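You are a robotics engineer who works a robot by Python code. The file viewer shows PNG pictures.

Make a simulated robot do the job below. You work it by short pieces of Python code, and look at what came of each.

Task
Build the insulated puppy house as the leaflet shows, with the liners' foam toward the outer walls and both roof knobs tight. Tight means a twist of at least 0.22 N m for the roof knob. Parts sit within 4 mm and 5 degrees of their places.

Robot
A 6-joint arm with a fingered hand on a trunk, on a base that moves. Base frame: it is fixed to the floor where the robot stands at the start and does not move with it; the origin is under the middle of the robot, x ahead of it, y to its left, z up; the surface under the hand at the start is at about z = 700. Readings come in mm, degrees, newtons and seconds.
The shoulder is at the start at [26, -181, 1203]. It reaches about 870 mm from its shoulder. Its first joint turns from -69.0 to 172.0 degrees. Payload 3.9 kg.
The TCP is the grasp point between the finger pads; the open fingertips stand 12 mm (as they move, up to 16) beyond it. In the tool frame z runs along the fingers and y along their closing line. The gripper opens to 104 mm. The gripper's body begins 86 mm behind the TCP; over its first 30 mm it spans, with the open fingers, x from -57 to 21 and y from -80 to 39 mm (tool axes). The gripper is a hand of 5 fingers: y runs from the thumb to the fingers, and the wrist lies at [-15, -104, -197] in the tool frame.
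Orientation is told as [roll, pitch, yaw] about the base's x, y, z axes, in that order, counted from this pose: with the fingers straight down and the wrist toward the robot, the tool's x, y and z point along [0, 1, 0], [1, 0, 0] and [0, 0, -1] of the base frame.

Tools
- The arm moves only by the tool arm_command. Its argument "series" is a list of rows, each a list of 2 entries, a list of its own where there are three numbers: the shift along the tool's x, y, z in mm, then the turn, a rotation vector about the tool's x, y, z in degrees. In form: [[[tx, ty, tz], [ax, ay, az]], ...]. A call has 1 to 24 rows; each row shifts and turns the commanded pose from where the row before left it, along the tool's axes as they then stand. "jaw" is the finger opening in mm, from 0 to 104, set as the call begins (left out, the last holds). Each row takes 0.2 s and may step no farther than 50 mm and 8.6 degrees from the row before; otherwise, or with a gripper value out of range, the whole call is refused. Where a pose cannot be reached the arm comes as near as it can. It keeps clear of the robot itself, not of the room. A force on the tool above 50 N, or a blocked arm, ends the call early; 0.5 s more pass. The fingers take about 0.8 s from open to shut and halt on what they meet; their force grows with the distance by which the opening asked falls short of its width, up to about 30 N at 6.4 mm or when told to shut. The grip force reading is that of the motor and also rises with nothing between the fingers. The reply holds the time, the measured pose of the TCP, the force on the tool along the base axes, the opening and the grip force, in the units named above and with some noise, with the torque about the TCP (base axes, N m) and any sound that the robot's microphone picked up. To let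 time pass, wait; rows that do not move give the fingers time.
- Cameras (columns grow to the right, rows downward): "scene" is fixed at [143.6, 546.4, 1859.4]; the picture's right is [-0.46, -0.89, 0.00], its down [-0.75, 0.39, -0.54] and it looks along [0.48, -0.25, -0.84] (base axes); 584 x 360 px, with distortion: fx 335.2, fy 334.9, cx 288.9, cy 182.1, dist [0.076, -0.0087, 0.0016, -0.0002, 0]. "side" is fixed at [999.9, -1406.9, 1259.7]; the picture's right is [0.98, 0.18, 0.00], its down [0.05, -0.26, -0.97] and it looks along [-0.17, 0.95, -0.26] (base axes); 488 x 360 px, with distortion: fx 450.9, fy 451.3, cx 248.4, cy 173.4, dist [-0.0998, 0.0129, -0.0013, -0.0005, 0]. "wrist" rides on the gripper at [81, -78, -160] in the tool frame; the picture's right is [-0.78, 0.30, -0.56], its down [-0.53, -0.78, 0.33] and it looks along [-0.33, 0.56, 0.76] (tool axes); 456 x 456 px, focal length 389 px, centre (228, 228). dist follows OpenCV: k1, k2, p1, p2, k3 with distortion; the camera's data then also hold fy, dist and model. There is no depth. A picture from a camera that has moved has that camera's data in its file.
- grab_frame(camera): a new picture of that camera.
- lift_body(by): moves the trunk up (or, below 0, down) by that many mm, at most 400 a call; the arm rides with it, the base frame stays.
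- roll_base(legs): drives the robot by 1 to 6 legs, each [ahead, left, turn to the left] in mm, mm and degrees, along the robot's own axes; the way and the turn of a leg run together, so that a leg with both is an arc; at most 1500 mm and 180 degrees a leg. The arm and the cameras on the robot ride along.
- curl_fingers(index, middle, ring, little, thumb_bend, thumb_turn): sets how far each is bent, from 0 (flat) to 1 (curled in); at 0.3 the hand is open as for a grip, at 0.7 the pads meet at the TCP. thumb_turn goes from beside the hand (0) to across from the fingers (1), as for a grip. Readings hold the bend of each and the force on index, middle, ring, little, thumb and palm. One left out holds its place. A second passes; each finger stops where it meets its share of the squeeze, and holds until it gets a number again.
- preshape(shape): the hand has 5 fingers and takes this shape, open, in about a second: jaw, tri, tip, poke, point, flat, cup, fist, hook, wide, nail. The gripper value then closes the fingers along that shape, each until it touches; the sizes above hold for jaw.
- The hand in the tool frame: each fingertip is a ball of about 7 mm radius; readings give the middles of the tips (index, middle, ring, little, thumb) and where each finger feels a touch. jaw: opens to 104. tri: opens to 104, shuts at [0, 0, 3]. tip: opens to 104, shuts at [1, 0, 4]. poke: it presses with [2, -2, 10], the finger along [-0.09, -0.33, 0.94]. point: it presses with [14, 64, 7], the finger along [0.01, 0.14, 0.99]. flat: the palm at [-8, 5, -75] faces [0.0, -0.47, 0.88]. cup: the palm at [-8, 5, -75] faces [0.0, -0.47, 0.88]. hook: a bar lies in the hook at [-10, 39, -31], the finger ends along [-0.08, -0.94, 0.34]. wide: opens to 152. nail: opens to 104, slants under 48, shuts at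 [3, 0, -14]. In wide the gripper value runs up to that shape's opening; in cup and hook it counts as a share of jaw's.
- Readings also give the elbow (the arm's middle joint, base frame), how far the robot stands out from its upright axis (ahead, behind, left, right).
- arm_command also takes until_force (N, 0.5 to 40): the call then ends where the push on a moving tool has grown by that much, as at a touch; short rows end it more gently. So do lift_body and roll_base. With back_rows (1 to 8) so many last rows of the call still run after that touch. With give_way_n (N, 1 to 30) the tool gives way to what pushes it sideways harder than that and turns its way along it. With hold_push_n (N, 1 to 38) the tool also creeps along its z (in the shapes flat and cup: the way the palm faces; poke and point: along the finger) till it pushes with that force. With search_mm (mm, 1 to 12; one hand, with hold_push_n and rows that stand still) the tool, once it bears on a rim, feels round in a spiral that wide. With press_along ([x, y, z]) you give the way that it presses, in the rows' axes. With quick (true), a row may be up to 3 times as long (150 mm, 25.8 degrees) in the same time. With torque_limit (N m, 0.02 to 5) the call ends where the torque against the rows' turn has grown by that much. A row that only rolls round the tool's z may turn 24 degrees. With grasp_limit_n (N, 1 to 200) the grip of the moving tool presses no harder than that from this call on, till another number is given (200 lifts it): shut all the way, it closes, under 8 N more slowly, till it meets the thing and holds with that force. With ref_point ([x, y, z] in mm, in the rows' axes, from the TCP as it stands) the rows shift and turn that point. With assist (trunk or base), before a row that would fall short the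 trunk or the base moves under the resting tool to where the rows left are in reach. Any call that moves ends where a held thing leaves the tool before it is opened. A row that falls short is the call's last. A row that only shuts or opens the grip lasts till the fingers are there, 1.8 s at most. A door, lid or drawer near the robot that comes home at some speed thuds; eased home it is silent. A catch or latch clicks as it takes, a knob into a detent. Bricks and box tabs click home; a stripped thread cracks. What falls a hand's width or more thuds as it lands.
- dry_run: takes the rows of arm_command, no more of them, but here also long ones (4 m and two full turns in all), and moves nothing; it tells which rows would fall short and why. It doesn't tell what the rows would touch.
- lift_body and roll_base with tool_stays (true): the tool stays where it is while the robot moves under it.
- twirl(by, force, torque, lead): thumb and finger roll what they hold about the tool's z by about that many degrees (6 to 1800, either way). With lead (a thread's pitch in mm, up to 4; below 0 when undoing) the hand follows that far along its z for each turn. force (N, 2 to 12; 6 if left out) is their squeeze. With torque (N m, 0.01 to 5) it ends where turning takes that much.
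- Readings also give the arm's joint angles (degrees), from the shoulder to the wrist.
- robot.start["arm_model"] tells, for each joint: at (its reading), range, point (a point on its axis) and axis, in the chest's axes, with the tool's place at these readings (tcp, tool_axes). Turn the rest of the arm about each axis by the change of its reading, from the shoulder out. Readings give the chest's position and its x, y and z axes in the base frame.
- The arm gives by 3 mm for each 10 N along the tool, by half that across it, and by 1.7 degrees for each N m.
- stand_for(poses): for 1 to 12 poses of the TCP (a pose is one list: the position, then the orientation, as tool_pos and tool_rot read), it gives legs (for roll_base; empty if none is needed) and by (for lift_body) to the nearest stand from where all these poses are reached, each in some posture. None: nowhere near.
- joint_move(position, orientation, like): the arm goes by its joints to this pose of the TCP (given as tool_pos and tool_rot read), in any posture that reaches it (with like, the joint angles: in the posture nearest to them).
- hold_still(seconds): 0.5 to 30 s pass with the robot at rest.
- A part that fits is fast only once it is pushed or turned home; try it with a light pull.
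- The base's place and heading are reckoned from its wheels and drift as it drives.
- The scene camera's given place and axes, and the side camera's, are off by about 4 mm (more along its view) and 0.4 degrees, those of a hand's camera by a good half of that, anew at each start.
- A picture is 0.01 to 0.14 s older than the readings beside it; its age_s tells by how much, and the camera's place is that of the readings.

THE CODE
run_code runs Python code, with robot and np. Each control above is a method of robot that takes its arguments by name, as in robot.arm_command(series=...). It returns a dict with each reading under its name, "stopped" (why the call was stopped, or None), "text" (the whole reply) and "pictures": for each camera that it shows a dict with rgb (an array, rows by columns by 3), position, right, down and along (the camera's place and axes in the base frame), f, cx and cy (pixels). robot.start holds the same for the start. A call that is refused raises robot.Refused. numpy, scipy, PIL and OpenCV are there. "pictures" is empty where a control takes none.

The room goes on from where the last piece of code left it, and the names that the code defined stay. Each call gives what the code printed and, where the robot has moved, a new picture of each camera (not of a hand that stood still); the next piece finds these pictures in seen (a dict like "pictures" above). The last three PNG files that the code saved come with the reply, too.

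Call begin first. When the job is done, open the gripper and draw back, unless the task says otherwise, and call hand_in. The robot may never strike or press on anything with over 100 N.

Request:
begin()

```text
The code runs in /workdir/runs/start0.
time_s: 0.0
tool_pos: [440.2, -211.4, 1030.2]
tool_rot: [0.1, 0.0, 0.1]
wrist_force: [0.0, 0.2, 0.6]
moment: [0.03, -0.03, -0.03]
opening: 103.5
grasp_force: 0.0
shape: jaw
bend: [0.3, 0.3, 0.3, 0.3, 0.3, 0.97]
finger forces: [0.1, 0.0, 0.0, 0.1, 0.0, 0.0]
fingertips: [[5.9, 57.3, 3.2], [-11.4, 58.9, 4.1], [-27.7, 58.9, -0.8], [-42.2, 57.7, -19.1], [0.4, -59.1, 1.3]]
joint angles: [36.9, 34.9, 0.0, 127.0, -140.6, 115.9, -157.6]
elbow: [201.8, -370.3, 992.8]
trunk travel left (down, up): [-309.0, 149.0]
robot x, y, heading: [2.1, -1.9, -0.0]
stands out: [516.0, 284.0, 284.0, 448.0]
chest position: [-5.0, -3.7, 1204.8]
chest axes: [[0.9978, 0.0002, -0.0665], [0.0, 1.0, 0.0029], [0.0665, -0.0029, 0.9978]]
at 0 s; pictures: scene, wrist, side
```

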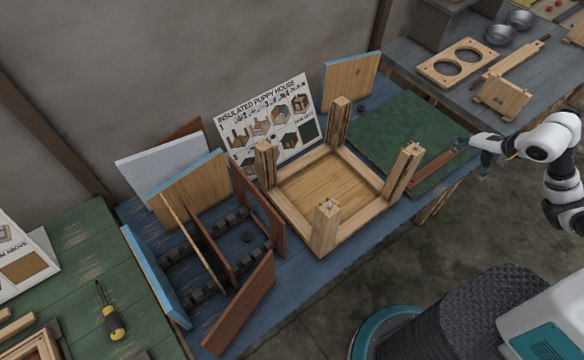

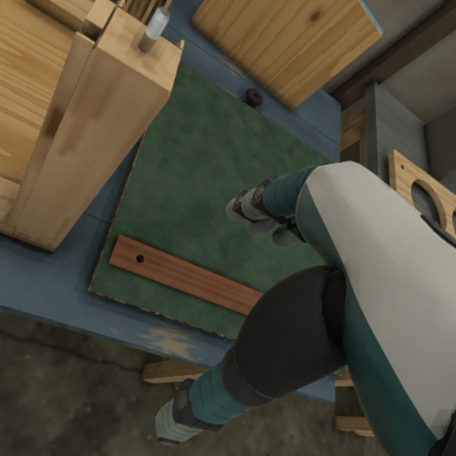

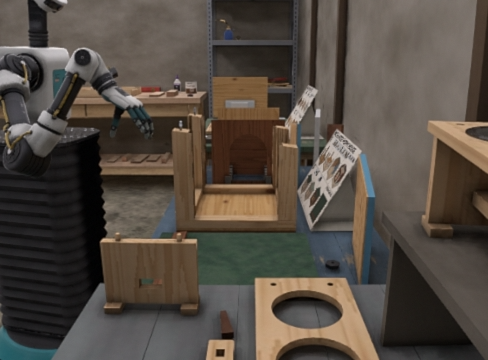

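```python
from PIL import Image
import numpy as np, cv2, json
s=robot.start
print({k:(v if k not in('pictures',) else None) for k,v in s.items()})
for k,p in s['pictures'].items():
    print(k,{a:b for a,b in p.items() if a!='rgb'})
def up(rgb,box=None,f=3,name='a.png'):
    im=Image.fromarray(np.asarray(rgb).astype(np.uint8))
    if box: im=im.crop(box)
    im=im.resize((int(im.width*f),int(im.height*f)),Image.LANCZOS); im.save(name); return im
up(s['pictures']['scene']['rgb'],(100,40,500,360),4,'a.png')
up(s['pictures']['scene']['rgb'],(205,65,335,185),9,'b.png')
up(s['pictures']['side']['rgb'],(140,50,400,310),5,'c.png')
```

```text
{'stopped': None, 'text': 'time_s: 0.0\ntool_pos: [440.2, -211.4, 1030.2]\ntool_rot: [0.1, 0.0, 0.1]\nwrist_force: [0.0, 0.2, 0.6]\nmoment: [0.03, -0.03, -0.03]\nopening: 103.5\ngrasp_force: 0.0\nshape: jaw\nbend: [0.3, 0.3, 0.3, 0.3, 0.3, 0.97]\nfinger forces: [0.1, 0.0, 0.0, 0.1, 0.0, 0.0]\nfingertips: [[5.9, 57.3, 3.2], [-11.4, 58.9, 4.1], [-27.7, 58.9, -0.8], [-42.2, 57.7, -19.1], [0.4, -59.1, 1.3]]\njoint angles: [36.9, 34.9, 0.0, 127.0, -140.6, 115.9, -157.6]\nelbow: [201.8, -370.3, 992.8]\ntrunk travel left (down, up): [-309.0, 149.0]\nrobot x, y, heading: [2.1, -1.9, -0.0]\nstands out: [516.0, 284.0, 284.0, 448.0]\nchest position: [-5.0, -3.7, 1204.8]\nchest axes: [[0.9978, 0.0002, -0.0665], [0.0, 1.0, 0.0029], [0.0665, -0.0029, 0.9978]]', 'time_s': 0.0, 'tool_pos': [440.2, -211.4, 1030.2], 'tool_rot': [0.1, 0.0, 0.1], 'wrist_force': [0.0, 0.2, 0.6], 'moment': [0.03, -0.03, -0.03], 'opening': 103.5, 'grasp_force': 0.0, 'shape': 'jaw', 'bend': [0.3, 0.3, 0.3, 0.3, 0.3, 0.97], 'finger forces': [0.1, 0.0, 0.0, 0.1, 0.0, 0.0], 'fingertips': [[5.9, 57.3, 3.2], [-11.4, 58.9, 4.1], [-27.7, 58.9, -0.8], [-42.2, 57.7, -19.1], [0.4, -59.1,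 1.3]], 'joint angles': [36.9, 34.9, 0.0, 127.0, -140.6, 115.9, -157.6], 'elbow': [201.8, -370.3, 992.8], 'trunk travel left (down, up)': [-309.0, 149.0], 'robot x, y, heading': [2.1, -1.9, -0.0], 'stands out': [516.0, 284.0, 284.0, 448.0], 'chest position': [-5.0, -3.7, 1204.8], 'chest axes': [[0.9978, 0.0002, -0.0665], [0.0, 1.0, 0.0029], [0.0665, -0.0029, 0.9978]], 'pictures': None, 'arm_model': {'at': [36.88, 34.9, 0.0, 127.0, -140.58, 115.87, -157.55], 'range': [[-66.0, 170.0], [-23.0, 147.0], [0.0, 0.0], [2.0, 144.0], [-164.0, 164.0], [-115.0, 115.0], [-172.0, 172.0]], 'point': [[31.5, -108.2, 0.4], [31.4, -177.9, 0.6], [80.8, -234.9, -64.0], [219.6, -367.8, -196.7], [278.4, -347.8, -116.4], [329.9, -219.4, 48.3], [366.2, -219.5, 7.0]], 'axis': [[-0.0002, -1.0, 0.0029], [-0.7956, -0.0016, -0.6058], [0.0, 0.0, 0.0], [-0.3468, -0.8188, 0.4575], [0.3365, 0.3467, 0.8755], [-0.288, 0.9231, -0.2549], [0.6599, -0.0015, -0.7514]], 'slides': [False, False, False, False, False, False, False], 'tcp': [448.8, -204.8, -140.6], 'tool_axes': [[-0.0012, 1.0, -0.0031], [0.9972, 0.0015, 0.0748], [0.0748, -0.003, -0.9972]]}}
scene {'position': array([ 143.6,  546.4, 1859.4]), 'right': array([-0.4609, -0.8875,  0.    ]), 'down': array([-0.7456,  0.3872, -0.5424]), 'along': array([ 0.4814, -0.25  , -0.8401]), 'f': 335.2, 'cx': 288.9, 'cy': 182.1, 'fy': 334.9, 'dist': array([ 0.076 , -0.0087,  0.0016, -0.0002,  0.    ]), 'model': 'radial', 'age_s': 0.037}
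wrist {'position': array([ 361.8, -129.9, 1190.7]), 'right': array([ 0.297 , -0.7767,  0.5556]), 'down': array([-0.7745, -0.5362, -0.3356]), 'along': array([ 0.5586, -0.3306, -0.7607]), 'f': 389.2, 'cx': 228.0, 'cy': 228.0, 'age_s': 0.031}
side {'position': array([  999.9, -1406.9,  1259.7]), 'right': array([0.9844, 0.1761, 0.    ]), 'down': array([ 0.046 , -0.2571, -0.9653]), 'along': array([-0.17  ,  0.9502, -0.2611]), 'f': 450.9, 'cx': 248.4, 'cy': 173.4, 'fy': 451.3, 'dist': array([-0.0998,  0.0129, -0.0013, -0.0005,  0.    ]), 'model': 'radial', 'age_s': 0.093}
at 0 s; pictures: a.png, b.png, c.png
```

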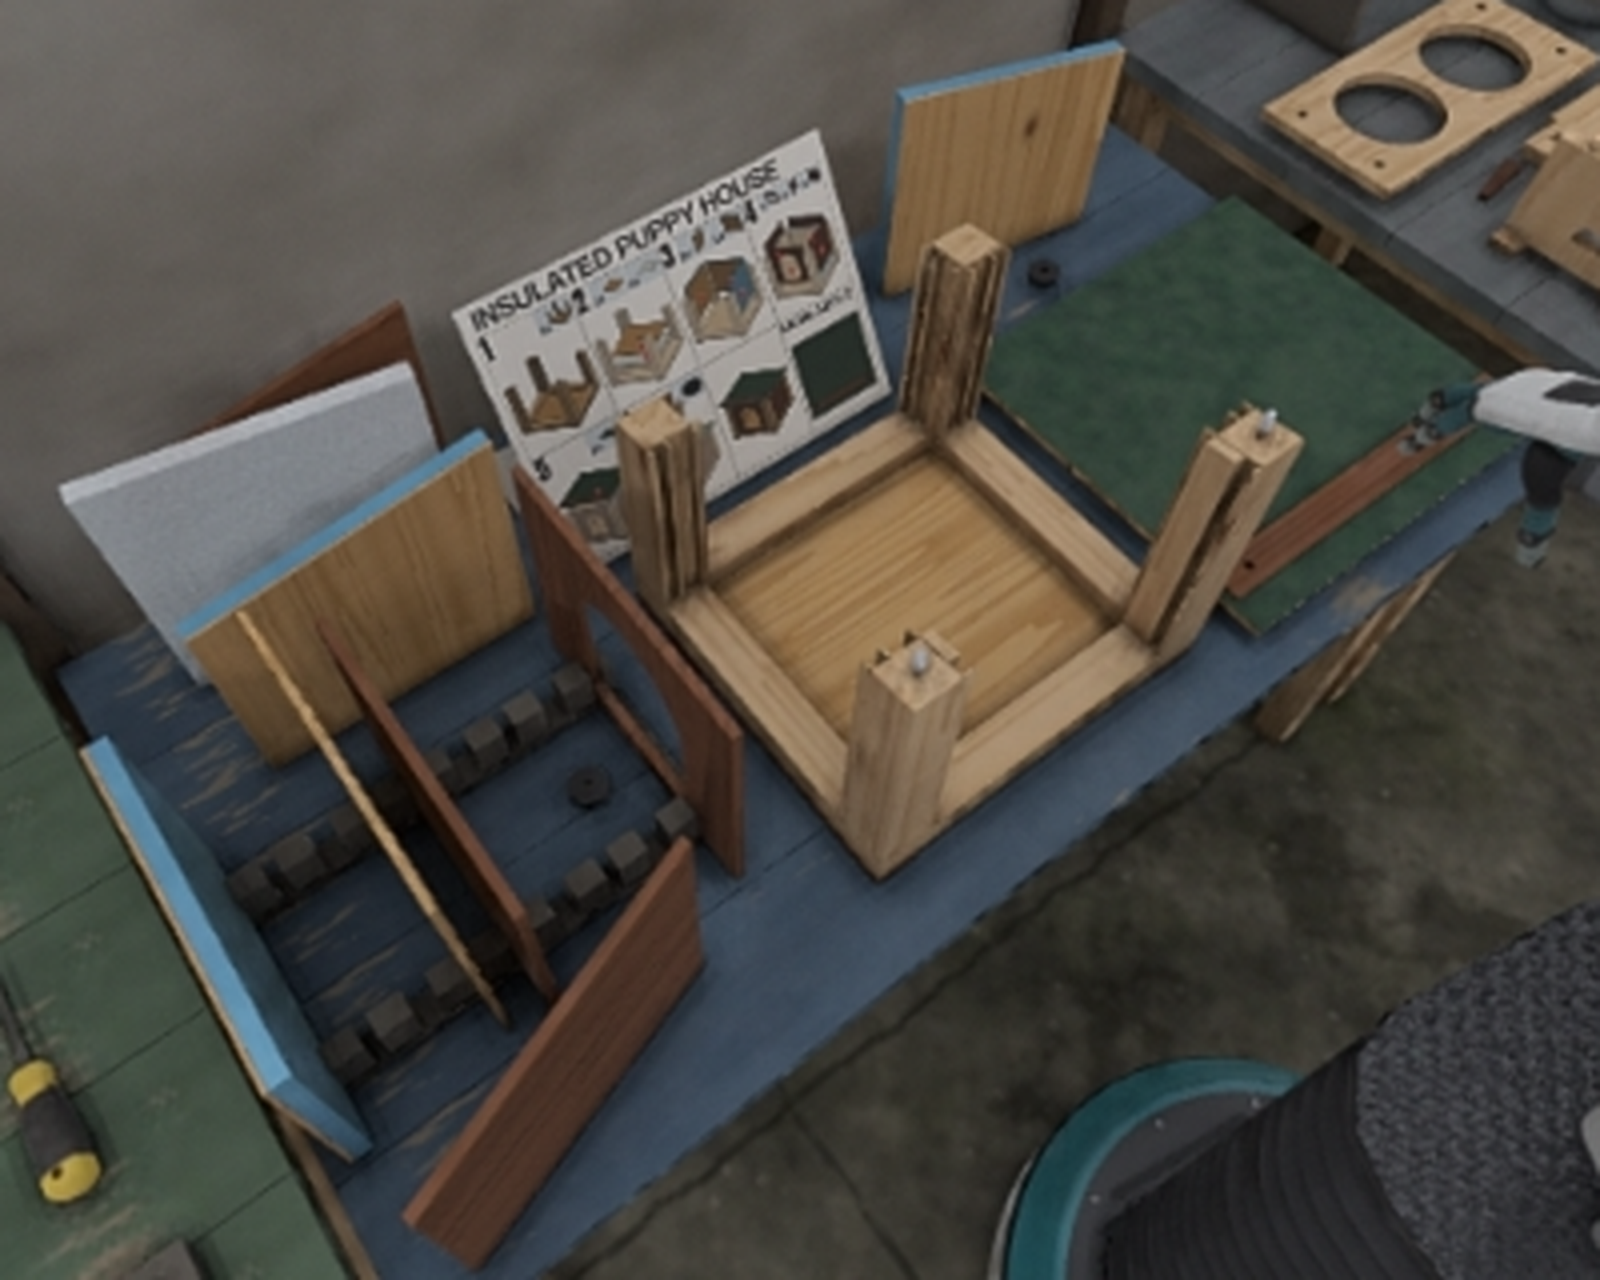

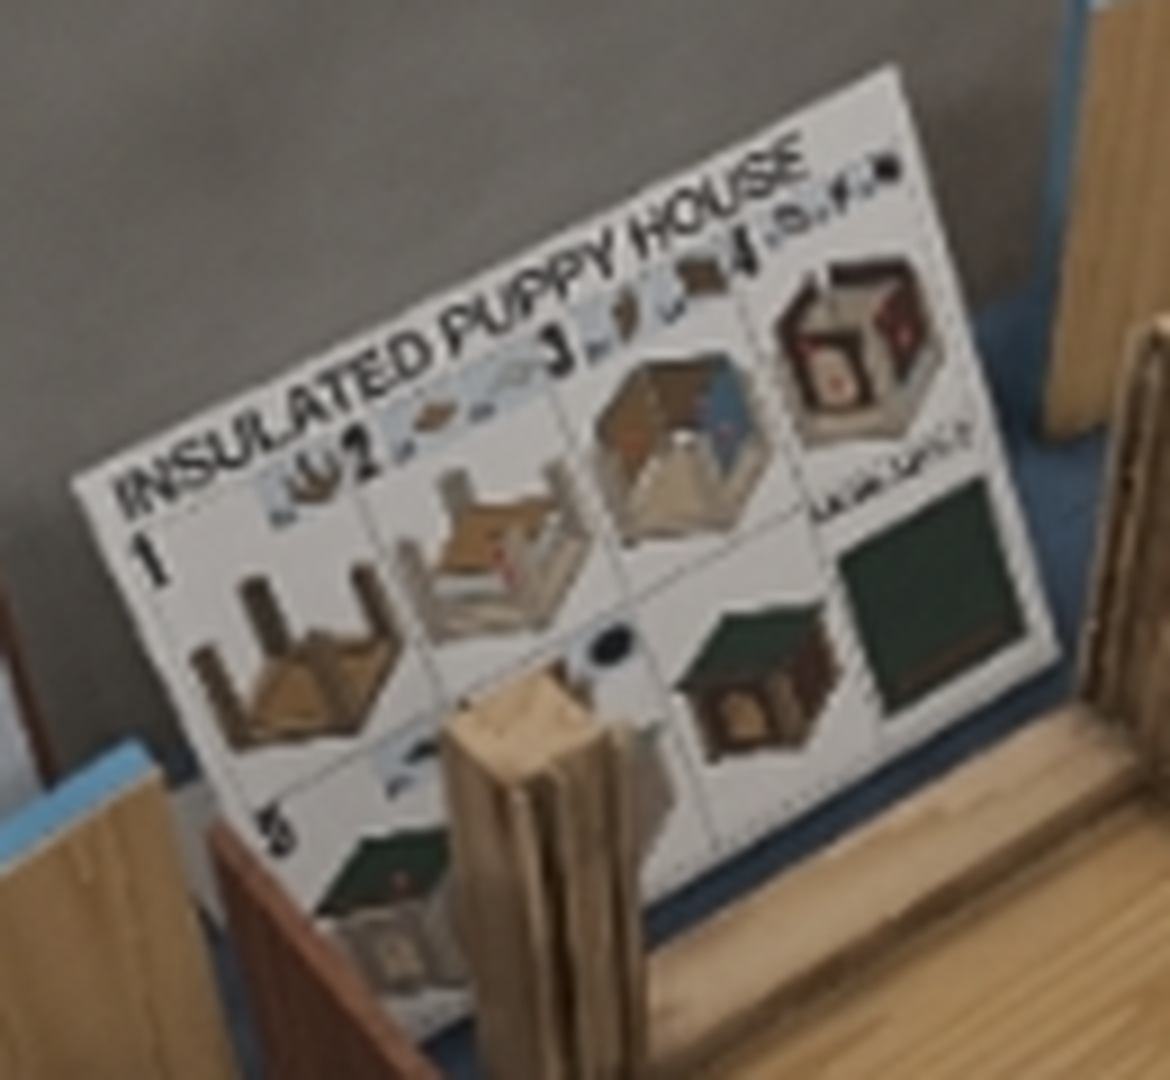

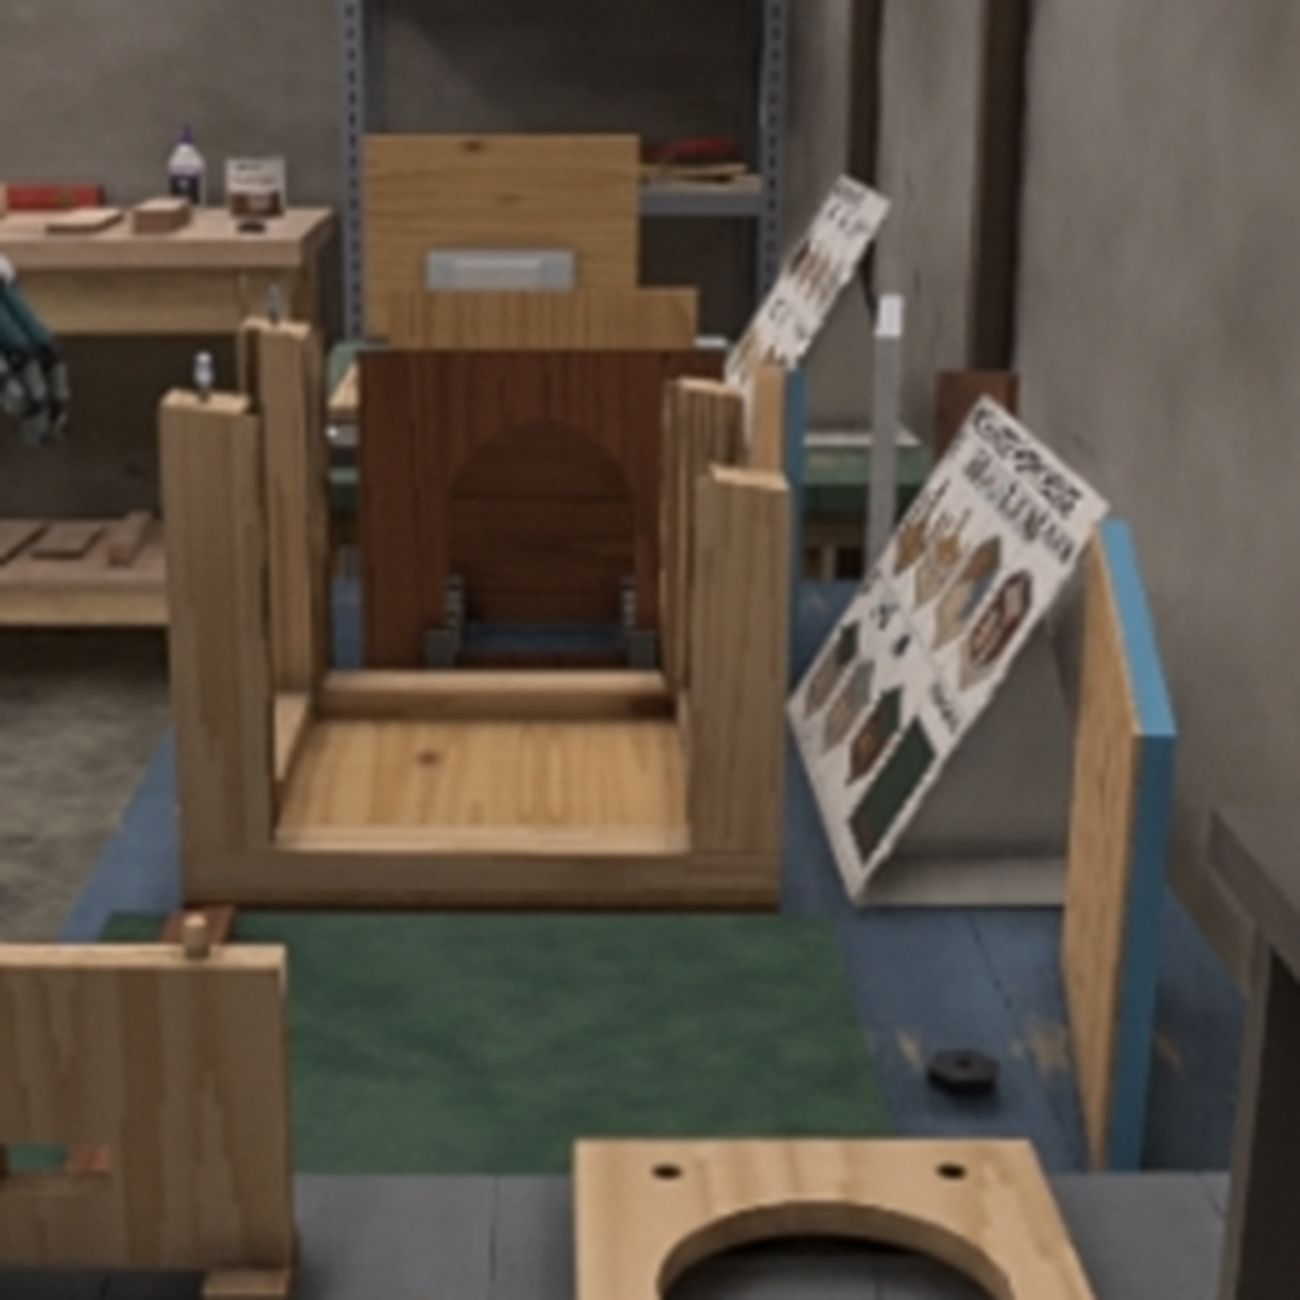

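```python
from scipy.spatial.transform import Rotation as Rot
np.set_printoptions(precision=1,suppress=True,linewidth=160)
R0=np.array([[0,1,0],[1,0,0],[0,0,-1.]]).T
def RM(rpy): return Rot.from_euler('xyz',rpy,degrees=True).as_matrix()@R0
def RPY(R): return Rot.from_matrix(R@R0.T).as_euler('xyz',degrees=True)
def camK(p):
    K=np.array([[p['f'],0,p['cx']],[0,p.get('fy',p['f']),p['cy']],[0,0,1.]])
    d=np.array(p.get('dist',np.zeros(5)),float)
    Rc=np.array([p['right'],p['down'],p['along']],float)
    U,_,Vt=np.linalg.svd(Rc); Rc=U@Vt
    return K,d,Rc,np.array(p['position'],float)
def ray(p,uv):
    K,d,Rc,c=camK(p)
    n=cv2.undistortPoints(np.array([[uv]],float),K,d)[0,0]
    v=Rc.T@np.array([n[0],n[1],1]); return c,v/np.linalg.norm(v)
def onz(p,uv,z):
    c,v=ray(p,uv); return c+v*(z-c[2])/v[2]
def onplane(p,uv,p0,n):
    c,v=ray(p,uv); n=np.array(n,float); return c+v*((np.array(p0)-c)@n)/(v@n)
def proj(p,X):
    K,d,Rc,c=camK(p); X=np.atleast_2d(np.array(X,float))
    return cv2.projectPoints(((X-c)@Rc.T).reshape(-1,1,3),np.zeros(3),np.zeros(3),K,d)[0].reshape(-1,2)
def tri(obs):
    A=np.zeros((3,3));b=np.zeros(3);rs=[]
    for p,uv in obs:
        c,v=ray(p,uv);M=np.eye(3)-np.outer(v,v);A+=M;b+=M@c;rs.append((c,M))
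    X=np.linalg.solve(A,b)
    return X,np.array([np.linalg.norm(M@(X-c)) for c,M in rs])
P0=robot.start['pictures']
sc=P0['scene'];sd=P0['side']
def A(u,v): return (100+u/4-.5,40+v/4-.5)
def C(u,v): return (140+u/5-.5,50+v/5-.5)
print('stud R',tri([(sc,A(1268,412)),(sd,C(204,355))]))
print('stud L',tri([(sc,A(920,645)),(sd,C(274,287))]))
print('knob R',tri([(sc,A(1043,270)),(sd,C(963,1063))]))
print('back R post',tri([(sc,A(968,245)),(sd,C(748,478))]))
print('back L post',tri([(sc,A(652,420)),(sd,C(705,385))]))
for n,uv in dict(frameFL=(880,880),frameFR=(1190,650),roofFL=(1258,636),roofBR=(1232,200),roofBL=(985,385),knobL=(590,790),leafR=(890,395),leafL=(607,562),linR1=(886,297),linR2=(1083,222),wall1a=(472,1268),wall1b=(703,968),lin2a=(365,1158),door=(740,875),lin3a=(275,765),lin3b=(533,615),foam=(205,685),tabBL=(60,668),tabBR=(1225,195),tabF1=(560,1270),tabF2=(1500,510),tabL=(345,1190)).items():
    print(n,onz(sc,A(*uv),700))
```

```text
stud R (array([ 554.1, -103.4, 1057.3]), array([2.2, 2.2]))
stud L (array([ 497.6,  237.3, 1058.1]), array([0.3, 0.3]))
knob R (array([1024.5, -288.6,  714.4]), array([4.1, 4.1]))
back R post (array([880.4, -52.2, 980.4]), array([4.5, 4.5]))
back L post (array([819.9, 295. , 983.2]), array([0.2, 0.2]))
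frameFL [465.9 256.  700. ]
frameFR [ 529.3 -133.3  700. ]
roofFL [ 511.9 -201.9  700. ]
roofBR [1021.7 -568.7  700. ]
roofBL [ 910.8 -140.7  700. ]
knobL [664.3 451.2 700. ]
leafR [947.7 -38.6 700. ]
leafL [888.8 334.6 700. ]
linR1 [1079.6 -110.6  700. ]
linR2 [1075.7 -386.8  700. ]
wall1a [349.7 682.9 700. ]
wall1b [468.8 430.3 700. ]
lin2a [460.8 730.8 700. ]
door [527.4 364.8 700. ]
lin3a [823.7 699.6 700. ]
lin3b [864.6 426.4 700. ]
foam [936.9 734.3 700. ]
tabBL [1019.1  850.1  700. ]
tabBR [1032.9 -566.8  700. ]
tabF1 [317.2 624.8 700. ]
tabF2 [ 519.8 -517.1  700. ]
tabL [446.3 751.3 700. ]
at 0 s; pictures: none, as the robot has not moved
```

```python
last=dict(robot.start)
def upd(r):
    global last
    last=r; return r
def pose(): return np.array(last['tool_pos'],float),RM(last['tool_rot'])
def brief(r=None):
    r=r or last
    print('pos',r['tool_pos'],'rot',r['tool_rot'],'F',r['wrist_force'],'M',r.get('moment'),'open',r['opening'],'grip',r['grasp_force'],'stop',r['stopped'],'t',r['time_s'])
    for l in r['text'].split('\n'):
        if not any(l.startswith(k) for k in ['time_s','tool_pos','tool_rot','wrist_force','moment','opening','grasp_force','shape','bend','finger forces','fingertips','joint angles','elbow','trunk travel','robot x','stands out','chest']): print('   |',l)
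def rows_to(p0,Ra,p1,Rb,step=40,astep=7):
    rv=Rot.from_matrix(Ra.T@Rb).as_rotvec(degrees=True)
    n=int(max(1,np.ceil(np.linalg.norm(p1-p0)/step),np.ceil(np.linalg.norm(rv)/astep)))
    rows=[];R=Ra.copy()
    for i in range(n):
        rows.append([list(map(float,R.T@(p1-p0)/n)),list(map(float,rv/n))])
        R=R@Rot.from_rotvec(rv/n,degrees=True).as_matrix()
    return rows
def goto(p=None,R=None,step=40,astep=7,quiet=False,**kw):
    p0,Ra=pose()
    p=p0 if p is None else np.array(p,float); R=Ra if R is None else R
    rows=rows_to(p0,Ra,p,R,step,astep)
    for i in range(0,len(rows),24):
        r=upd(robot.arm_command(series=rows[i:i+24],**kw))
        if r['stopped']: break
    if not quiet: brief(r)
    return r
def dry(*poses):
    p0,Ra=pose();rows=[]
    for p,R in poses:
        p=np.array(p,float)
        rows+=rows_to(p0,Ra,p,R,4000,170);p0,Ra=p,R
    r=robot.dry_run(series=rows); print(r['text']); return r
CAMP=np.array([81,-78,-160.]);CAMA=np.array([-0.33,0.56,0.76])
def snap(cam='wrist',name=None,f=2,box=None):
    r=robot.grab_frame(camera=cam);p=r['pictures'][cam]
    if name: up(p['rgb'],box,f,name)
    return p
goto([440,-211,1150],RM([0,0,0]))
dry(([640,-50,1150],RM([0,0,45])),([760,60,1130],RM([0,0,45])))
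print(last['joint angles'],last['elbow'],last['chest position'])
```

```text
pos [438.7, -211.1, 1034.8] rot [0.5, -0.5, 0.1] F [-0.1, 0.2, -0.9] M [0.01, -0.01, 0.01] open 103.5 grip 0.2 stop None t 1.4
   | out of reach, approached as far as the arm can: row 1 (row 1: joint 5 at its end (1 is at the shoulder); short by 36.0 mm and 0.0 degrees)
   | joints allow a turn about the tool's z of: [0.0, -20.0]
would fall short: row 1, 2 (row 1: joint 5 at its end (1 is at the shoulder); short by 272.0 mm and 42.0 degrees; no clear posture reaches the last pose from here; it does with the base 141.0 mm ahead and 141.0 to the left; with assist the robot looks for a place from which the rows are in reach)
fingertips at the last pose, as now bent (base frame): [[796.0, 105.0, 1125.0], [809.0, 94.0, 1124.0], [821.0, 82.0, 1128.0], [830.0, 70.0, 1147.0], [718.0, 18.0, 1126.0]]
[37.4, 35.6, 0.0, 127.2, -139.5, 115.8, -156.8] [199.9, -372.4, 996.9] [-5.2, -3.8, 1204.8]
at 1 s; pictures: scene, wrist, side
```

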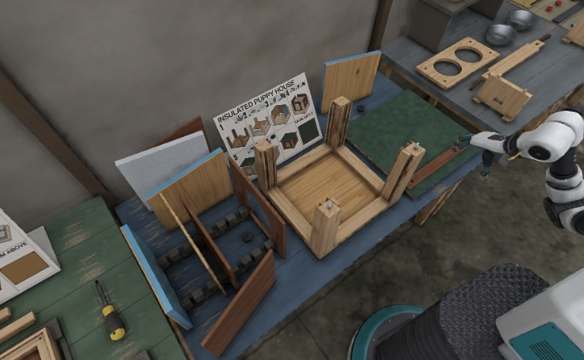

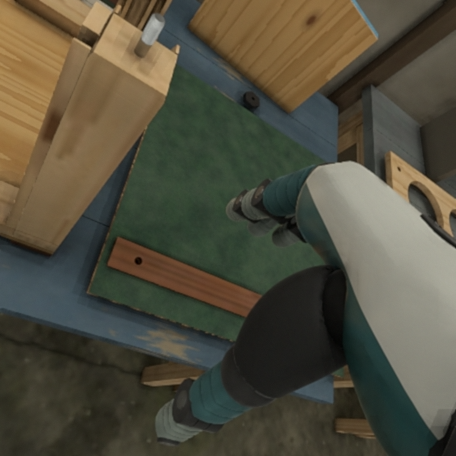

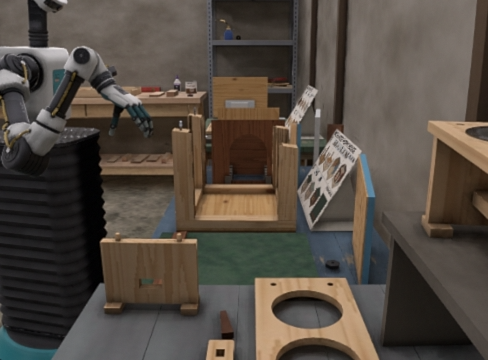

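```python
AM=robot.start['arm_model']
q0=np.array(AM['at']);PT=np.array(AM['point']);AX=np.array(AM['axis']);RG=np.array(AM['range'])
TC=np.array(AM['tcp']);TA=np.array(AM['tool_axes']).T
U,_,Vt=np.linalg.svd(TA);TA=U@Vt
JI=[0,1,3,4,5,6]
for j in JI: AX[j]/=np.linalg.norm(AX[j])
def rodr(a,t):
    K=np.array([[0,-a[2],a[1]],[a[2],0,-a[0]],[-a[1],a[0],0]]);return np.eye(3)+np.sin(t)*K+(1-np.cos(t))*K@K
def fkc(q,full=False):
    R=np.eye(3);t=np.zeros(3);pts=[];axs=[]
    for j in JI:
        pts.append(R@PT[j]+t);axs.append(R@AX[j])
        Rj=rodr(AX[j],np.radians(q[j]-q0[j]))
        t=t+R@(PT[j]-Rj@PT[j]);R=R@Rj
    if full: return R@TC+t,R@TA,np.array(pts),np.array(axs)
    return R@TC+t,R@TA
def chest(r=None):
    r=r or last
    Rc=np.array(r['chest axes']).T;U,_,Vt=np.linalg.svd(Rc)
    return np.array(r['chest position']),U@Vt
def fk(q,ch=None):
    c,Rc=ch or chest();p,R=fkc(q);return c+Rc@p,Rc@R
def ik(p,R,q=None,ch=None,it=40,lim=True):
    c,Rc=ch or chest();pt=Rc.T@(np.array(p,float)-c);Rt=Rc.T@R
    q=np.array(last['joint angles'] if q is None else q,float)
    for i in range(it):
        pp,RR,pts,axs=fkc(q,True)
        e=np.r_[pt-pp,200*Rot.from_matrix(Rt@RR.T).as_rotvec()]
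        if np.linalg.norm(e)<0.2: break
        J=np.vstack([np.cross(axs,pp-pts).T,200*axs.T])
        dq=np.degrees(J.T@np.linalg.solve(J@J.T+25*np.eye(6),e))
        m=np.abs(dq).max()
        if m>20: dq*=20/m
        q[JI]+=dq
        if lim: q=np.clip(q,RG[:,0],RG[:,1])
    return q,np.linalg.norm(e)
def margin(q): return min(min(q[j]-RG[j,0],RG[j,1]-q[j]) for j in JI)
r=upd(robot.lift_body(by=149));brief();print(r['text'])
print(fk(last['joint angles']))
print(fkc(q0,True)[2])
```

```text
pos [439.2, -213.0, 1182.5] rot [0.3, -0.3, 0.1] F [-0.2, 0.3, 0.9] M [0.03, -0.04, -0.01] open 103.5 grip 0.1 stop None t 3.8
time_s: 3.8
tool_pos: [439.2, -213.0, 1182.5]
tool_rot: [0.3, -0.3, 0.1]
wrist_force: [-0.2, 0.3, 0.9]
moment: [0.03, -0.04, -0.01]
opening: 103.5
grasp_force: 0.1
shape: jaw
bend: [0.3, 0.3, 0.3, 0.3, 0.3, 0.97]
finger forces: [0.0, 0.0, 0.0, 0.0, 0.1, 0.0]
fingertips: [[5.9, 57.3, 3.2], [-11.4, 58.9, 4.1], [-27.7, 58.9, -0.8], [-42.2, 57.7, -19.1], [0.4, -59.1, 1.3]]
joint angles: [34.3, 33.5, 0.0, 124.6, -142.3, 115.0, -159.7]
elbow: [189.4, -365.0, 1145.0]
trunk travel left (down, up): [-457.0, 0.0]
robot x, y, heading: [2.1, -1.9, -0.0]
stands out: [515.0, 284.0, 284.0, 441.0]
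chest position: [-21.7, -3.5, 1354.7]
chest axes: [[1.0, 0.0, -0.007], [0.0, 1.0, 0.003], [0.007, -0.003, 1.0]]
(array([ 430.4, -208.9, 1186.4]), array([[-0.,  1.,  0.],
       [ 1.,  0.,  0.],
       [ 0.,  0., -1.]]))
[[  31.5 -108.2    0.4]
 [  31.4 -177.9    0.6]
 [ 219.6 -367.8 -196.7]
 [ 278.4 -347.8 -116.4]
 [ 329.9 -219.4   48.3]
 [ 366.2 -219.5    7. ]]
at 4 s; pictures: scene, wrist, side
```

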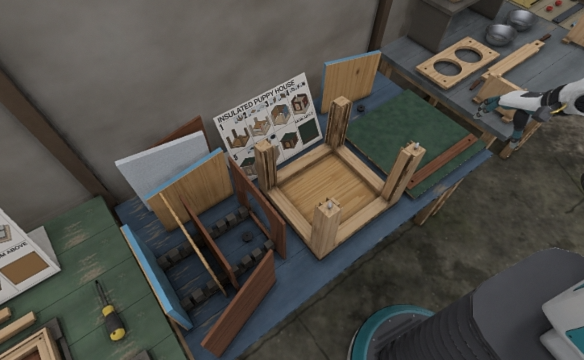

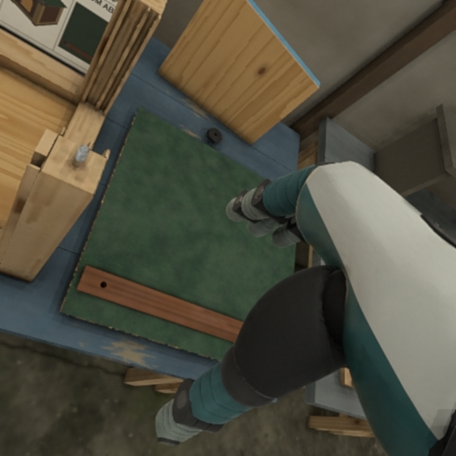

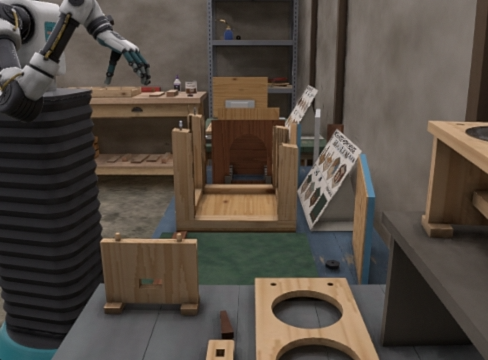

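```python
CAMR=np.array([[-0.78,0.30,-0.56],[-0.53,-0.78,0.33],[-0.33,0.56,0.76]])
pw=P0['wrist'];Rt=RM(robot.start['tool_rot'])
CAMR=camK(pw)[2]@Rt; print(CAMR*100, Rt.T@(pw['position']-np.array(robot.start['tool_pos'])))
def campose(cpos,target,roll,uv=(170,150)):
    # tool pose so that the target lies at pixel uv
    d=np.array(target,float)-cpos;d/=np.linalg.norm(d)
    a=CAMR.T@np.array([(uv[0]-228)/389,(uv[1]-228)/389,1]);a/=np.linalg.norm(a)
    yaw=np.degrees(np.arctan2(d[1],d[0])-np.arctan2((R0@a)[1],(R0@a)[0]))
    R=RM([0,0,yaw]);aw=R@a;ax=np.cross(aw,d);ang=np.arctan2(np.linalg.norm(ax),aw@d)
    R=rodr(d,np.radians(roll))@rodr(ax/np.linalg.norm(ax),ang)@R
    return np.array(cpos)-R@CAMP,R
def pathcheck(poses,q=None,ch=None,p0=None,verbose=True):
    pa,Ra=p0 or pose();q=np.array(last['joint angles'] if q is None else q,float);worst=0;mm=999
    for p,R in poses:
        p=np.array(p,float)
        rv=Rot.from_matrix(Ra.T@R).as_rotvec()
        n=int(max(1,np.ceil(np.linalg.norm(p-pa)/40),np.ceil(np.degrees(np.linalg.norm(rv))/8)))
        for i in range(1,n+1):
            q,e=ik(pa+(p-pa)*i/n,Ra@Rot.from_rotvec(rv*i/n).as_matrix(),q,ch)
            worst=max(worst,e);mm=min(mm,margin(q))
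        pa,Ra=p,R
        if verbose: print('  ',p,RPY(R),'q',q,'err %.1f margin %.1f'%(worst,mm))
    return q,worst,mm
for cp in [(600,60,1250),(660,80,1220),(700,100,1200)]:
  for roll in (-60,-30,0,30,60):
    p,R=campose(np.array(cp,float),(990,160,830),roll,(200,170))
    print(cp,roll,end='');pathcheck([(p,R)])
```

```text
[[-77.6  29.6 -55.7]
 [-53.5 -77.5  33.5]
 [-33.3  55.8  76. ]] [  81.9  -78.3 -160.4]
(600, 60, 1250) -60   [ 759.    41.2 1137.7] [-33.5  23.1  69.9] q [  82.5  -12.5    0.    22.  -164.    82.1 -172. ] err 344.5 margin 0.0
(600, 60, 1250) -30   [ 737.8   28.2 1115. ] [-18.8   8.1  52. ] q [  77.5   -9.1    0.    22.  -164.    69.7 -172. ] err 239.3 margin 0.0
(600, 60, 1250) 0   [ 712.8   32.2 1092.7] [-0.4 -1.5 31.2] q [  79.6   -7.5    0.     5.8 -162.9   50.4 -172. ] err 134.7 margin 0.0
(600, 60, 1250) 30   [ 690.7   52.2 1076.9] [20.1 -3.5  8.4] q [  56.    -8.     0.    45.6 -164.    61.9 -172. ] err 29.6 margin 0.0
(600, 60, 1250) 60   [ 677.4   82.7 1071.9] [ 39.8   2.6 -13.6] q [  45.5  -10.8    0.    59.2 -164.    58.7 -149.2] err 27.1 margin 0.0
(660, 80, 1220) -60   [ 813.4   57.8 1100.7] [-31.   24.7  70.2] q [  79.6  -11.5    0.    22.  -164.    79.9 -171.7] err 365.7 margin 0.0
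(660, 80, 1220) -30   [ 791.    44.8 1079.1] [-17.1  10.2  51.6] q [  84.6   -8.7    0.     2.1 -162.7   58.4 -172. ] err 254.5 margin 0.0
(660, 80, 1220) 0   [ 765.    48.9 1058. ] [ 0.3  1.2 30.5] q [  70.4   -7.5    0.    22.  -164.    58.4 -171.2] err 151.9 margin 0.0
(660, 80, 1220) 30   [ 742.4   69.  1043. ] [19.8 -0.7  7.7] q [  66.    -8.     0.    22.  -164.    49.4 -169.2] err 51.5 margin 0.0
(660, 80, 1220) 60   [ 729.3   99.7 1038.2] [ 38.5   5.1 -14.5] q [  62.   -10.4    0.    22.9 -164.    40.6 -149. ] err 35.1 margin 0.0
(700, 100, 1200) -60   [ 847.6   71.6 1074.9] [-28.8  26.   69.2] q [  77.   -11.3    0.    23.8 -164.    79.6 -170.8] err 378.9 margin 0.0
(700, 100, 1200) -30   [ 823.9   59.2 1054.3] [-15.6  12.1  49.9] q [  83.4   -8.8    0.     2.  -162.5   58.4 -172. ] err 272.3 margin 0.0
(700, 100, 1200) 0   [ 797.2   64.  1034.2] [ 1.   3.4 28.5] q [  69.6   -7.9    0.    22.  -164.    58.5 -169.6] err 166.9 margin 0.0
(700, 100, 1200) 30   [ 774.8   84.7 1019.9] [19.6  1.6  5.7] q [  65.6   -8.5    0.    22.  -164.    49.4 -167.4] err 77.1 margin 0.0
(700, 100, 1200) 60   [ 762.5  115.8 1015.4] [ 37.4   7.1 -16.5] q [  71.9  -10.6    0.     2.  -160.5   30.6 -143.6] err 67.9 margin 0.0
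at 4 s; pictures: none, as the robot has not moved
```

```python
def flip(q):
    q=np.array(q,float).copy();q[4]=(q[4]+360)%360-180;q[5]=-q[5];q[6]=(q[6]+360)%360-180;return q
q=np.array(last['joint angles']);print(flip(q),fk(flip(q)))
rng=np.random.default_rng(0)
def ikall(p,R,ch=None,n=24):
    out=[]
    for i in range(n):
        s=rng.uniform(RG[:,0],RG[:,1]);q,e=ik(p,R,s,ch,it=50)
        if e<1 and not any(np.abs(q-o).max()<5 for o in out): out.append(q)
    return sorted(out,key=lambda q:-margin(q))
for p,rot in [([440,-213,1150],[0,0,0]),([500,-100,1150],[0,0,10]),([550,-100,1150],[0,0,40]),([550,-100,1300],[0,-30,10]),([550,-100,1300],[0,0,10]),([550,-100,1300],[0,-30,90]),([550,-100,1300],[0,-30,-90]),([690,52,1077],[20,-3.5,8.4])]:
    print(p,rot);[print('    ',q,round(margin(q))) for q in ikall(p,RM(rot))]
```

```text
[  34.3   33.5    0.   124.6   37.7 -115.    20.3] (array([ 464.7, -324.6, 1212.2]), array([[-0.,  1.,  0.],
       [ 1.,  0.,  0.],
       [ 0.,  0., -1.]]))
[440, -213, 1150] [0, 0, 0]
     [  28.8   33.2    0.   122.7 -145.   109.2 -161.8] 6
     [-30.5 144.4   0.  135.3  27.  -29.4 122.5] 3
[500, -100, 1150] [0, 0, 10]
[550, -100, 1150] [0, 0, 40]
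     [  44.     8.6    0.    90.1 -148.   103.   151.7] 12
     [  43.5  -11.     0.    99.7   13.  -111.9  -26.3] 3
[550, -100, 1300] [0, -30, 10]
[550, -100, 1300] [0, 0, 10]
[550, -100, 1300] [0, -30, 90]
     [  65.3   13.9    0.    52.7 -100.   108.7  113.9] 6
     [  62.8   12.8    0.    79.3   87.8 -110.3  -40.5] 5
[550, -100, 1300] [0, -30, -90]
[690, 52, 1077] [20, -3.5, 8.4]
     [ 55.3 -20.7   0.   50.5   1.5 -64.6  10.3] 2
at 4 s; pictures: none, as the robot has not moved
```

```python
PICS={}
def keep(name,f=2,cam='wrist',save=True):
    p=snap(cam,(name+'.png') if save else None,f);p=dict(p);p['tool']=pose();p['base']=last['robot x, y, heading'];PICS[name]=p;return p
keep('s0',save=False)
poses=[([470,-120,1160],RM([10,-8,25])),([500,0,1150],RM([20,-10,25])),([560,20,1150],RM([25,-10,10]))]
pathcheck(poses);dry(*poses)
```

```text
[ 470. -120. 1160.] [10. -8. 25.] q [  30.4   22.5    0.   112.6 -132.4   96.8 -172. ] err 29.9 margin 0.0
   [ 500.    0. 1150.] [ 20. -10.  25.] q [  31.3    0.2    0.   104.9 -146.1   94.9 -172. ] err 42.3 margin 0.0
   [ 560.   20. 1150.] [ 25. -10.  10.] q [  34.2   -5.     0.    97.9 -157.7   86.1 -172. ] err 42.3 margin 0.0
would fall short: row 1, 2, 3 (row 1: joint 6 at its end (1 is at the shoulder); short by 29.0 mm and 8.0 degrees; the last pose is in reach with the trunk moved by -50.0 mm; with assist the robot looks for a place from which the rows are in reach)
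fingertips at the last pose, as now bent (base frame): [[614.0, 38.0, 1161.0], [619.0, 24.0, 1153.0], [623.0, 7.0, 1150.0], [623.0, -15.0, 1160.0], [502.0, 12.0, 1139.0]]
at 4 s; pictures: scene, wrist, side
```

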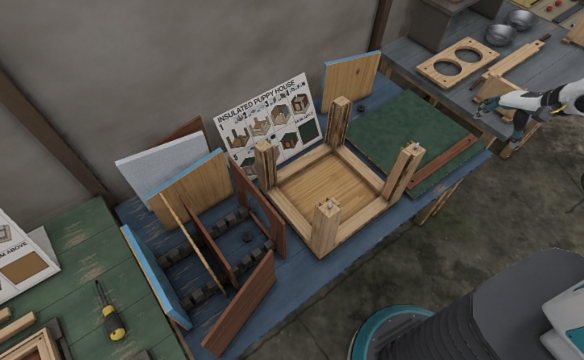

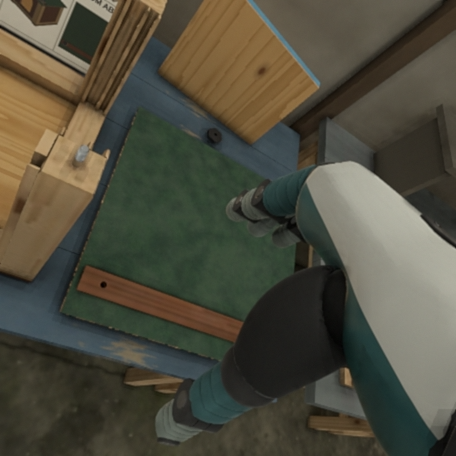

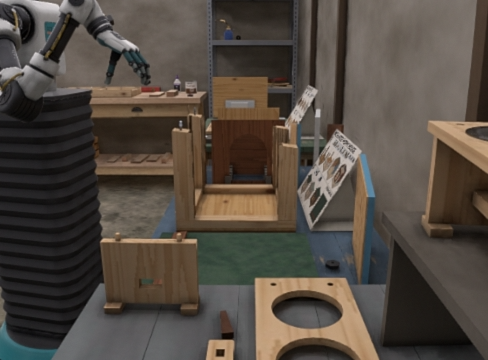

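```python
def brod(a,t):
    K=np.array([[0,-a[2],a[1]],[a[2],0,-a[0]],[-a[1],a[0],0]])
    return np.eye(3)+np.sin(t)[:,None,None]*K+(1-np.cos(t))[:,None,None]*(K@K)
def bfk(Q):
    N=len(Q);R=np.tile(np.eye(3),(N,1,1));t=np.zeros((N,3));pts=[];axs=[]
    for j in JI:
        pts.append(R@PT[j]+t);axs.append(R@AX[j])
        Rj=brod(AX[j],np.radians(Q[:,j]-q0[j]))
        t=t+np.einsum('nij,nj->ni',R,PT[j]-Rj@PT[j]);R=R@Rj
    return R@TC+t,R@TA,np.stack(pts,1),np.stack(axs,1)
def bik(Pt,Rt,Q,it=25):
    Q=Q.copy()
    for i in range(it+1):
        p,R,pts,axs=bfk(Q)
        e=np.c_[Pt-p,200*Rot.from_matrix(Rt@R.transpose(0,2,1)).as_rotvec()]
        if i==it: break
        J=np.concatenate([np.cross(axs,p[:,None]-pts),200*axs],2).transpose(0,2,1)
        dq=np.degrees(np.einsum('nij,ni->nj',J,np.linalg.solve(J@J.transpose(0,2,1)+25*np.eye(6),e[...,None])[...,0]))
        m=np.abs(dq).max(1,keepdims=True);dq*=np.minimum(1,25/np.maximum(m,1e-9))
        Q[:,JI]+=dq
        Q[:,[4,6]]=(Q[:,[4,6]]+180)%360-180
        Q[:,3]=np.clip(Q[:,3],2,175)
    return Q,np.linalg.norm(e,axis=1)
def bmargin(Q): return np.minimum(Q-RG[:,0],RG[:,1]-Q)[:,JI].min(1)
import time
t=time.time()
xs=np.arange(700,-101,-50);ys=np.arange(200,-801,-50)
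def wsmap(z,R,seed):
    G=np.array([[x,y,z] for x in xs for y in ys],float)
    Q,e=bik(G,np.tile(R,(len(G),1,1)),np.tile(np.array(seed,float),(len(G),1)))
    m=bmargin(Q);m[e>2]=-99
    return m.reshape(len(xs),len(ys))
SA=[40,35,0,90,-130,90,-150];SB=[40,35,0,90,50,-90,30]
import matplotlib
```

```text
Traceback (most recent call last):
  File "code8", line 35, in <module>
    import matplotlib
ModuleNotFoundError: No module named 'matplotlib'
at 4 s; pictures: none, as the robot has not moved
```

```python
def tile(m,label):
    im=np.zeros(m.shape+(3,),np.uint8);im[m>-99]=(70,70,70);im[m>0]=(200,160,0);im[m>8]=(0,200,0);im[m>20]=(120,255,200)
    im=cv2.resize(im,None,fx=6,fy=6,interpolation=cv2.INTER_NEAREST)
    cv2.circle(im,(int(200/50*6+3),int(700/50*6+3)),3,(255,0,0),-1)
    im=cv2.copyMakeBorder(im,12,1,1,1,cv2.BORDER_CONSTANT,value=(255,255,255));cv2.putText(im,label,(1,10),0,.35,(0,0,0));return im
for nm,seed in (('wsA.png',SA),('wsB.png',SB)):
    rows=[]
    for z,tilt in [(-300,0),(-150,0),(-50,0),(-50,30),(-50,-30),(-50,60),(-50,-60)]:
        rows.append(np.hstack([tile(wsmap(z,RM([tilt,0,yaw]),seed),f'z{z} r{tilt} y{yaw}') for yaw in range(-180,180,30)]))
    Image.fromarray(np.vstack(rows)).save(nm)
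print(time.time()-t)
```

```text
11.375320196151733
at 4 s; pictures: wsA.png, wsB.png
```

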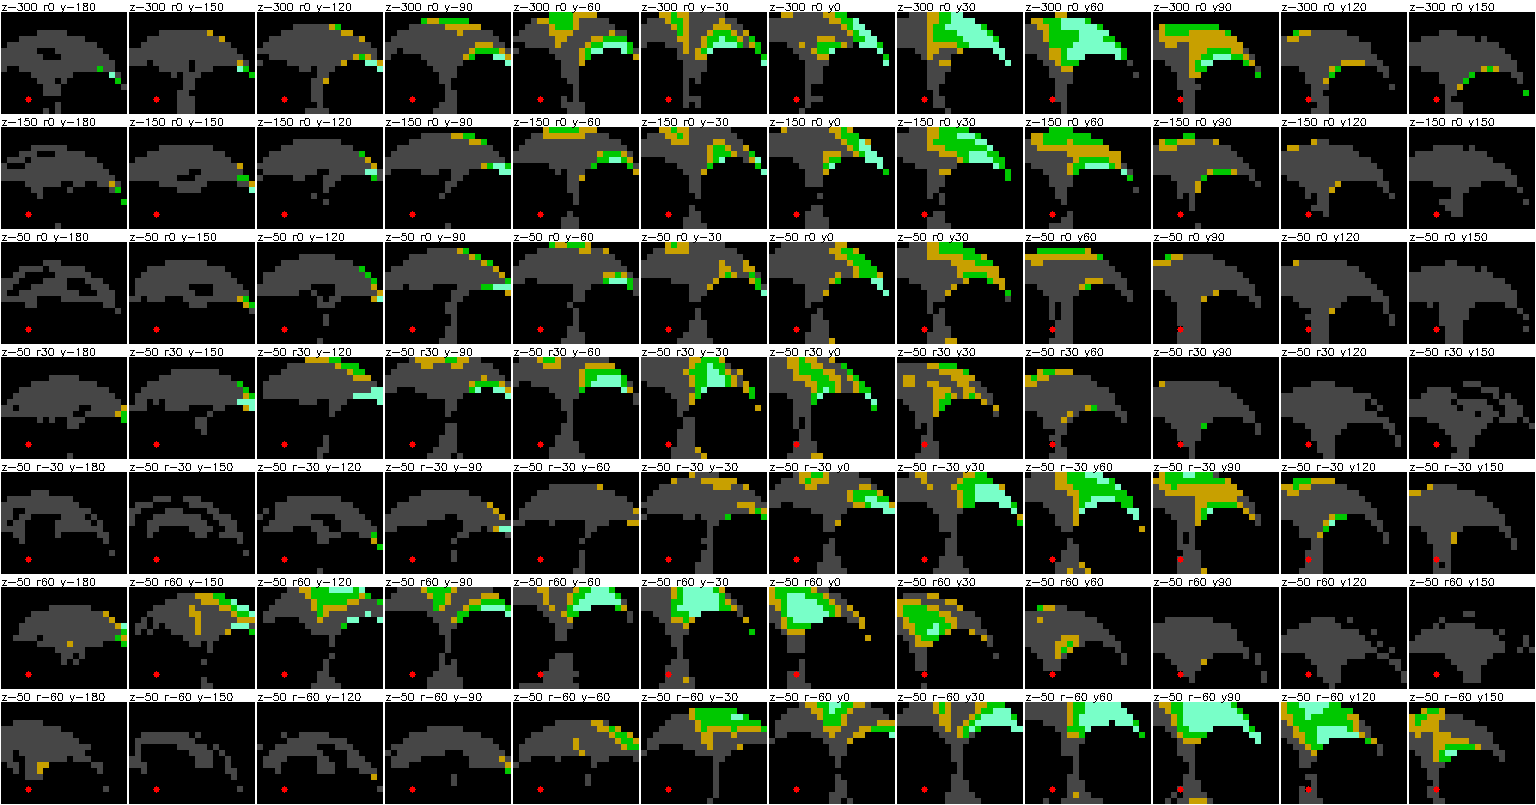

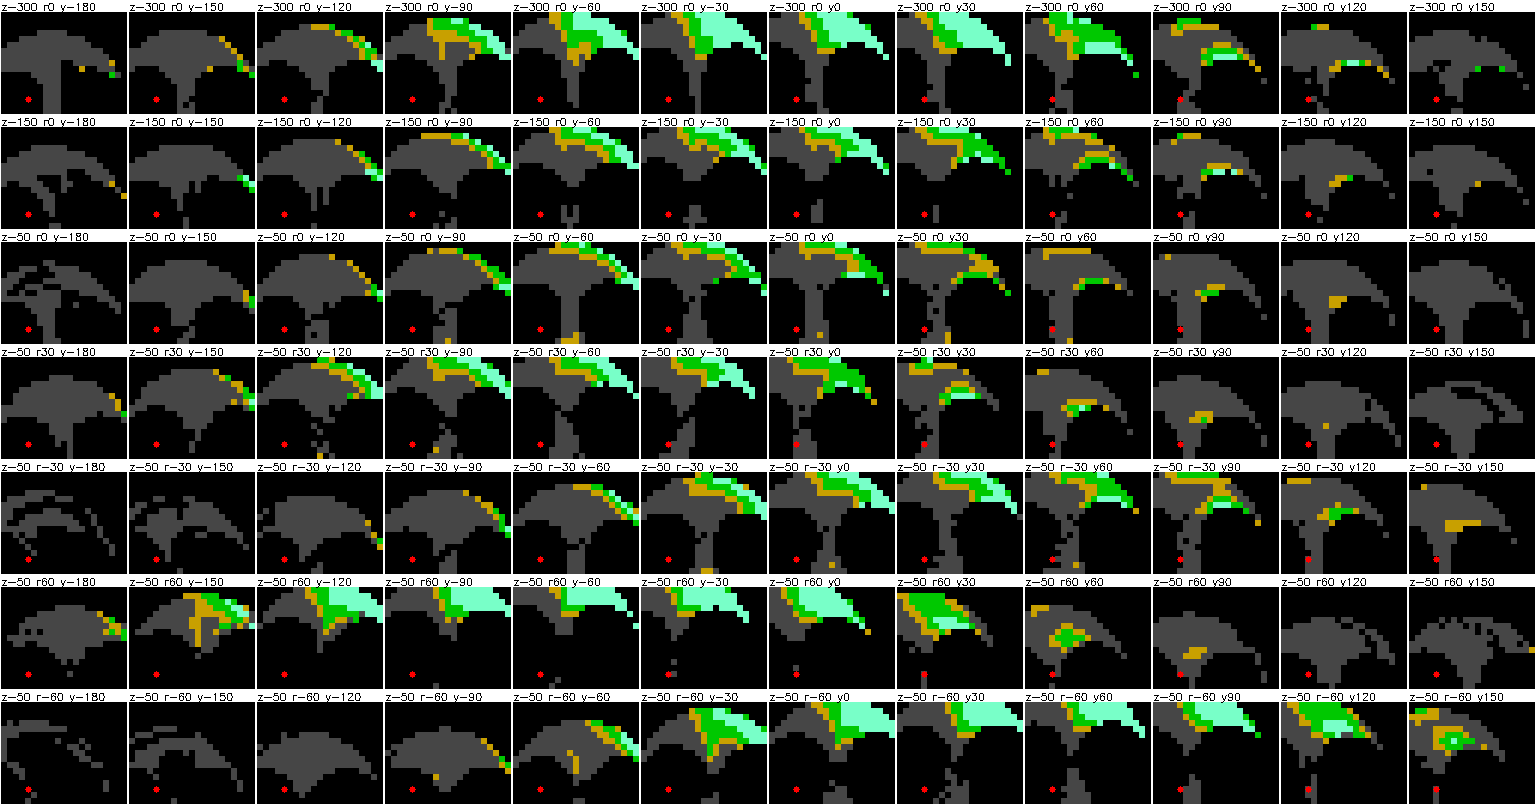

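```python
p=[600,-330,1260];rot=[0,-25,15]
for q in ikall(p,RM(rot)): print(q,margin(q))
q,e=ik(p,RM(rot),SB);print(q,e)
qa=np.array(last['joint angles'])
for s_ in np.linspace(0,1,9):
    pp,RR=fk(qa+(q-qa)*s_);print(pp,RPY(RR))
try:
    r=upd(robot.joint_move(position=p,orientation=rot,like=list(q)));brief();print(r['joint angles'])
except robot.Refused as ex: print('refused',ex)
```

```text
[ 41.8  31.9   0.  104.6  43.3 -81.7  -1.2] 33.34255874968413
[  43.5   44.     0.    85.1 -120.7   70.3  164.3] 7.7079040489768715
[-30.7 146.9   0.  105.8 129.   15.6   8.9] 0.05552522140717997
[ -32.7  147.     0.    85.4 -122.8  -15.7  -97.1] 0.0
[ 41.8  31.9   0.  104.7  43.3 -81.7  -1.2] 0.0167958095361811
[ 430.4 -208.9 1186.4] [ 0.2 -0.7  0.2]
[ 438.  -105.  1266.3] [ 34.8 -10.9   3.8]
[ 403.6  -56.4 1399.1] [76.8 -9.5  4.7]
[ 375.7 -105.9 1540.1] [120.7  -1.5  14.1]
[ 399.6 -232.6 1624.9] [166.1   0.2  33. ]
[ 479.1 -364.7 1611.4] [-149.9  -12.1   50.5]
[ 572.2 -430.7 1509.4] [-105.   -32.    53.1]
[ 622.8 -407.7 1372.2] [-48.6 -41.   32.8]
[ 600. -330. 1260.] [  0. -25.  15.]
pos [600.0, -330.2, 1261.2] rot [0.1, -24.8, 14.9] F [0.6, -0.6, 0.7] M [0.02, 0.0, -0.01] open 103.6 grip 0.0 stop None t 10.1
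[41.1, 32.6, 0.0, 107.2, 43.5, -82.6, 0.4]
at 10 s; pictures: scene, wrist, side
```

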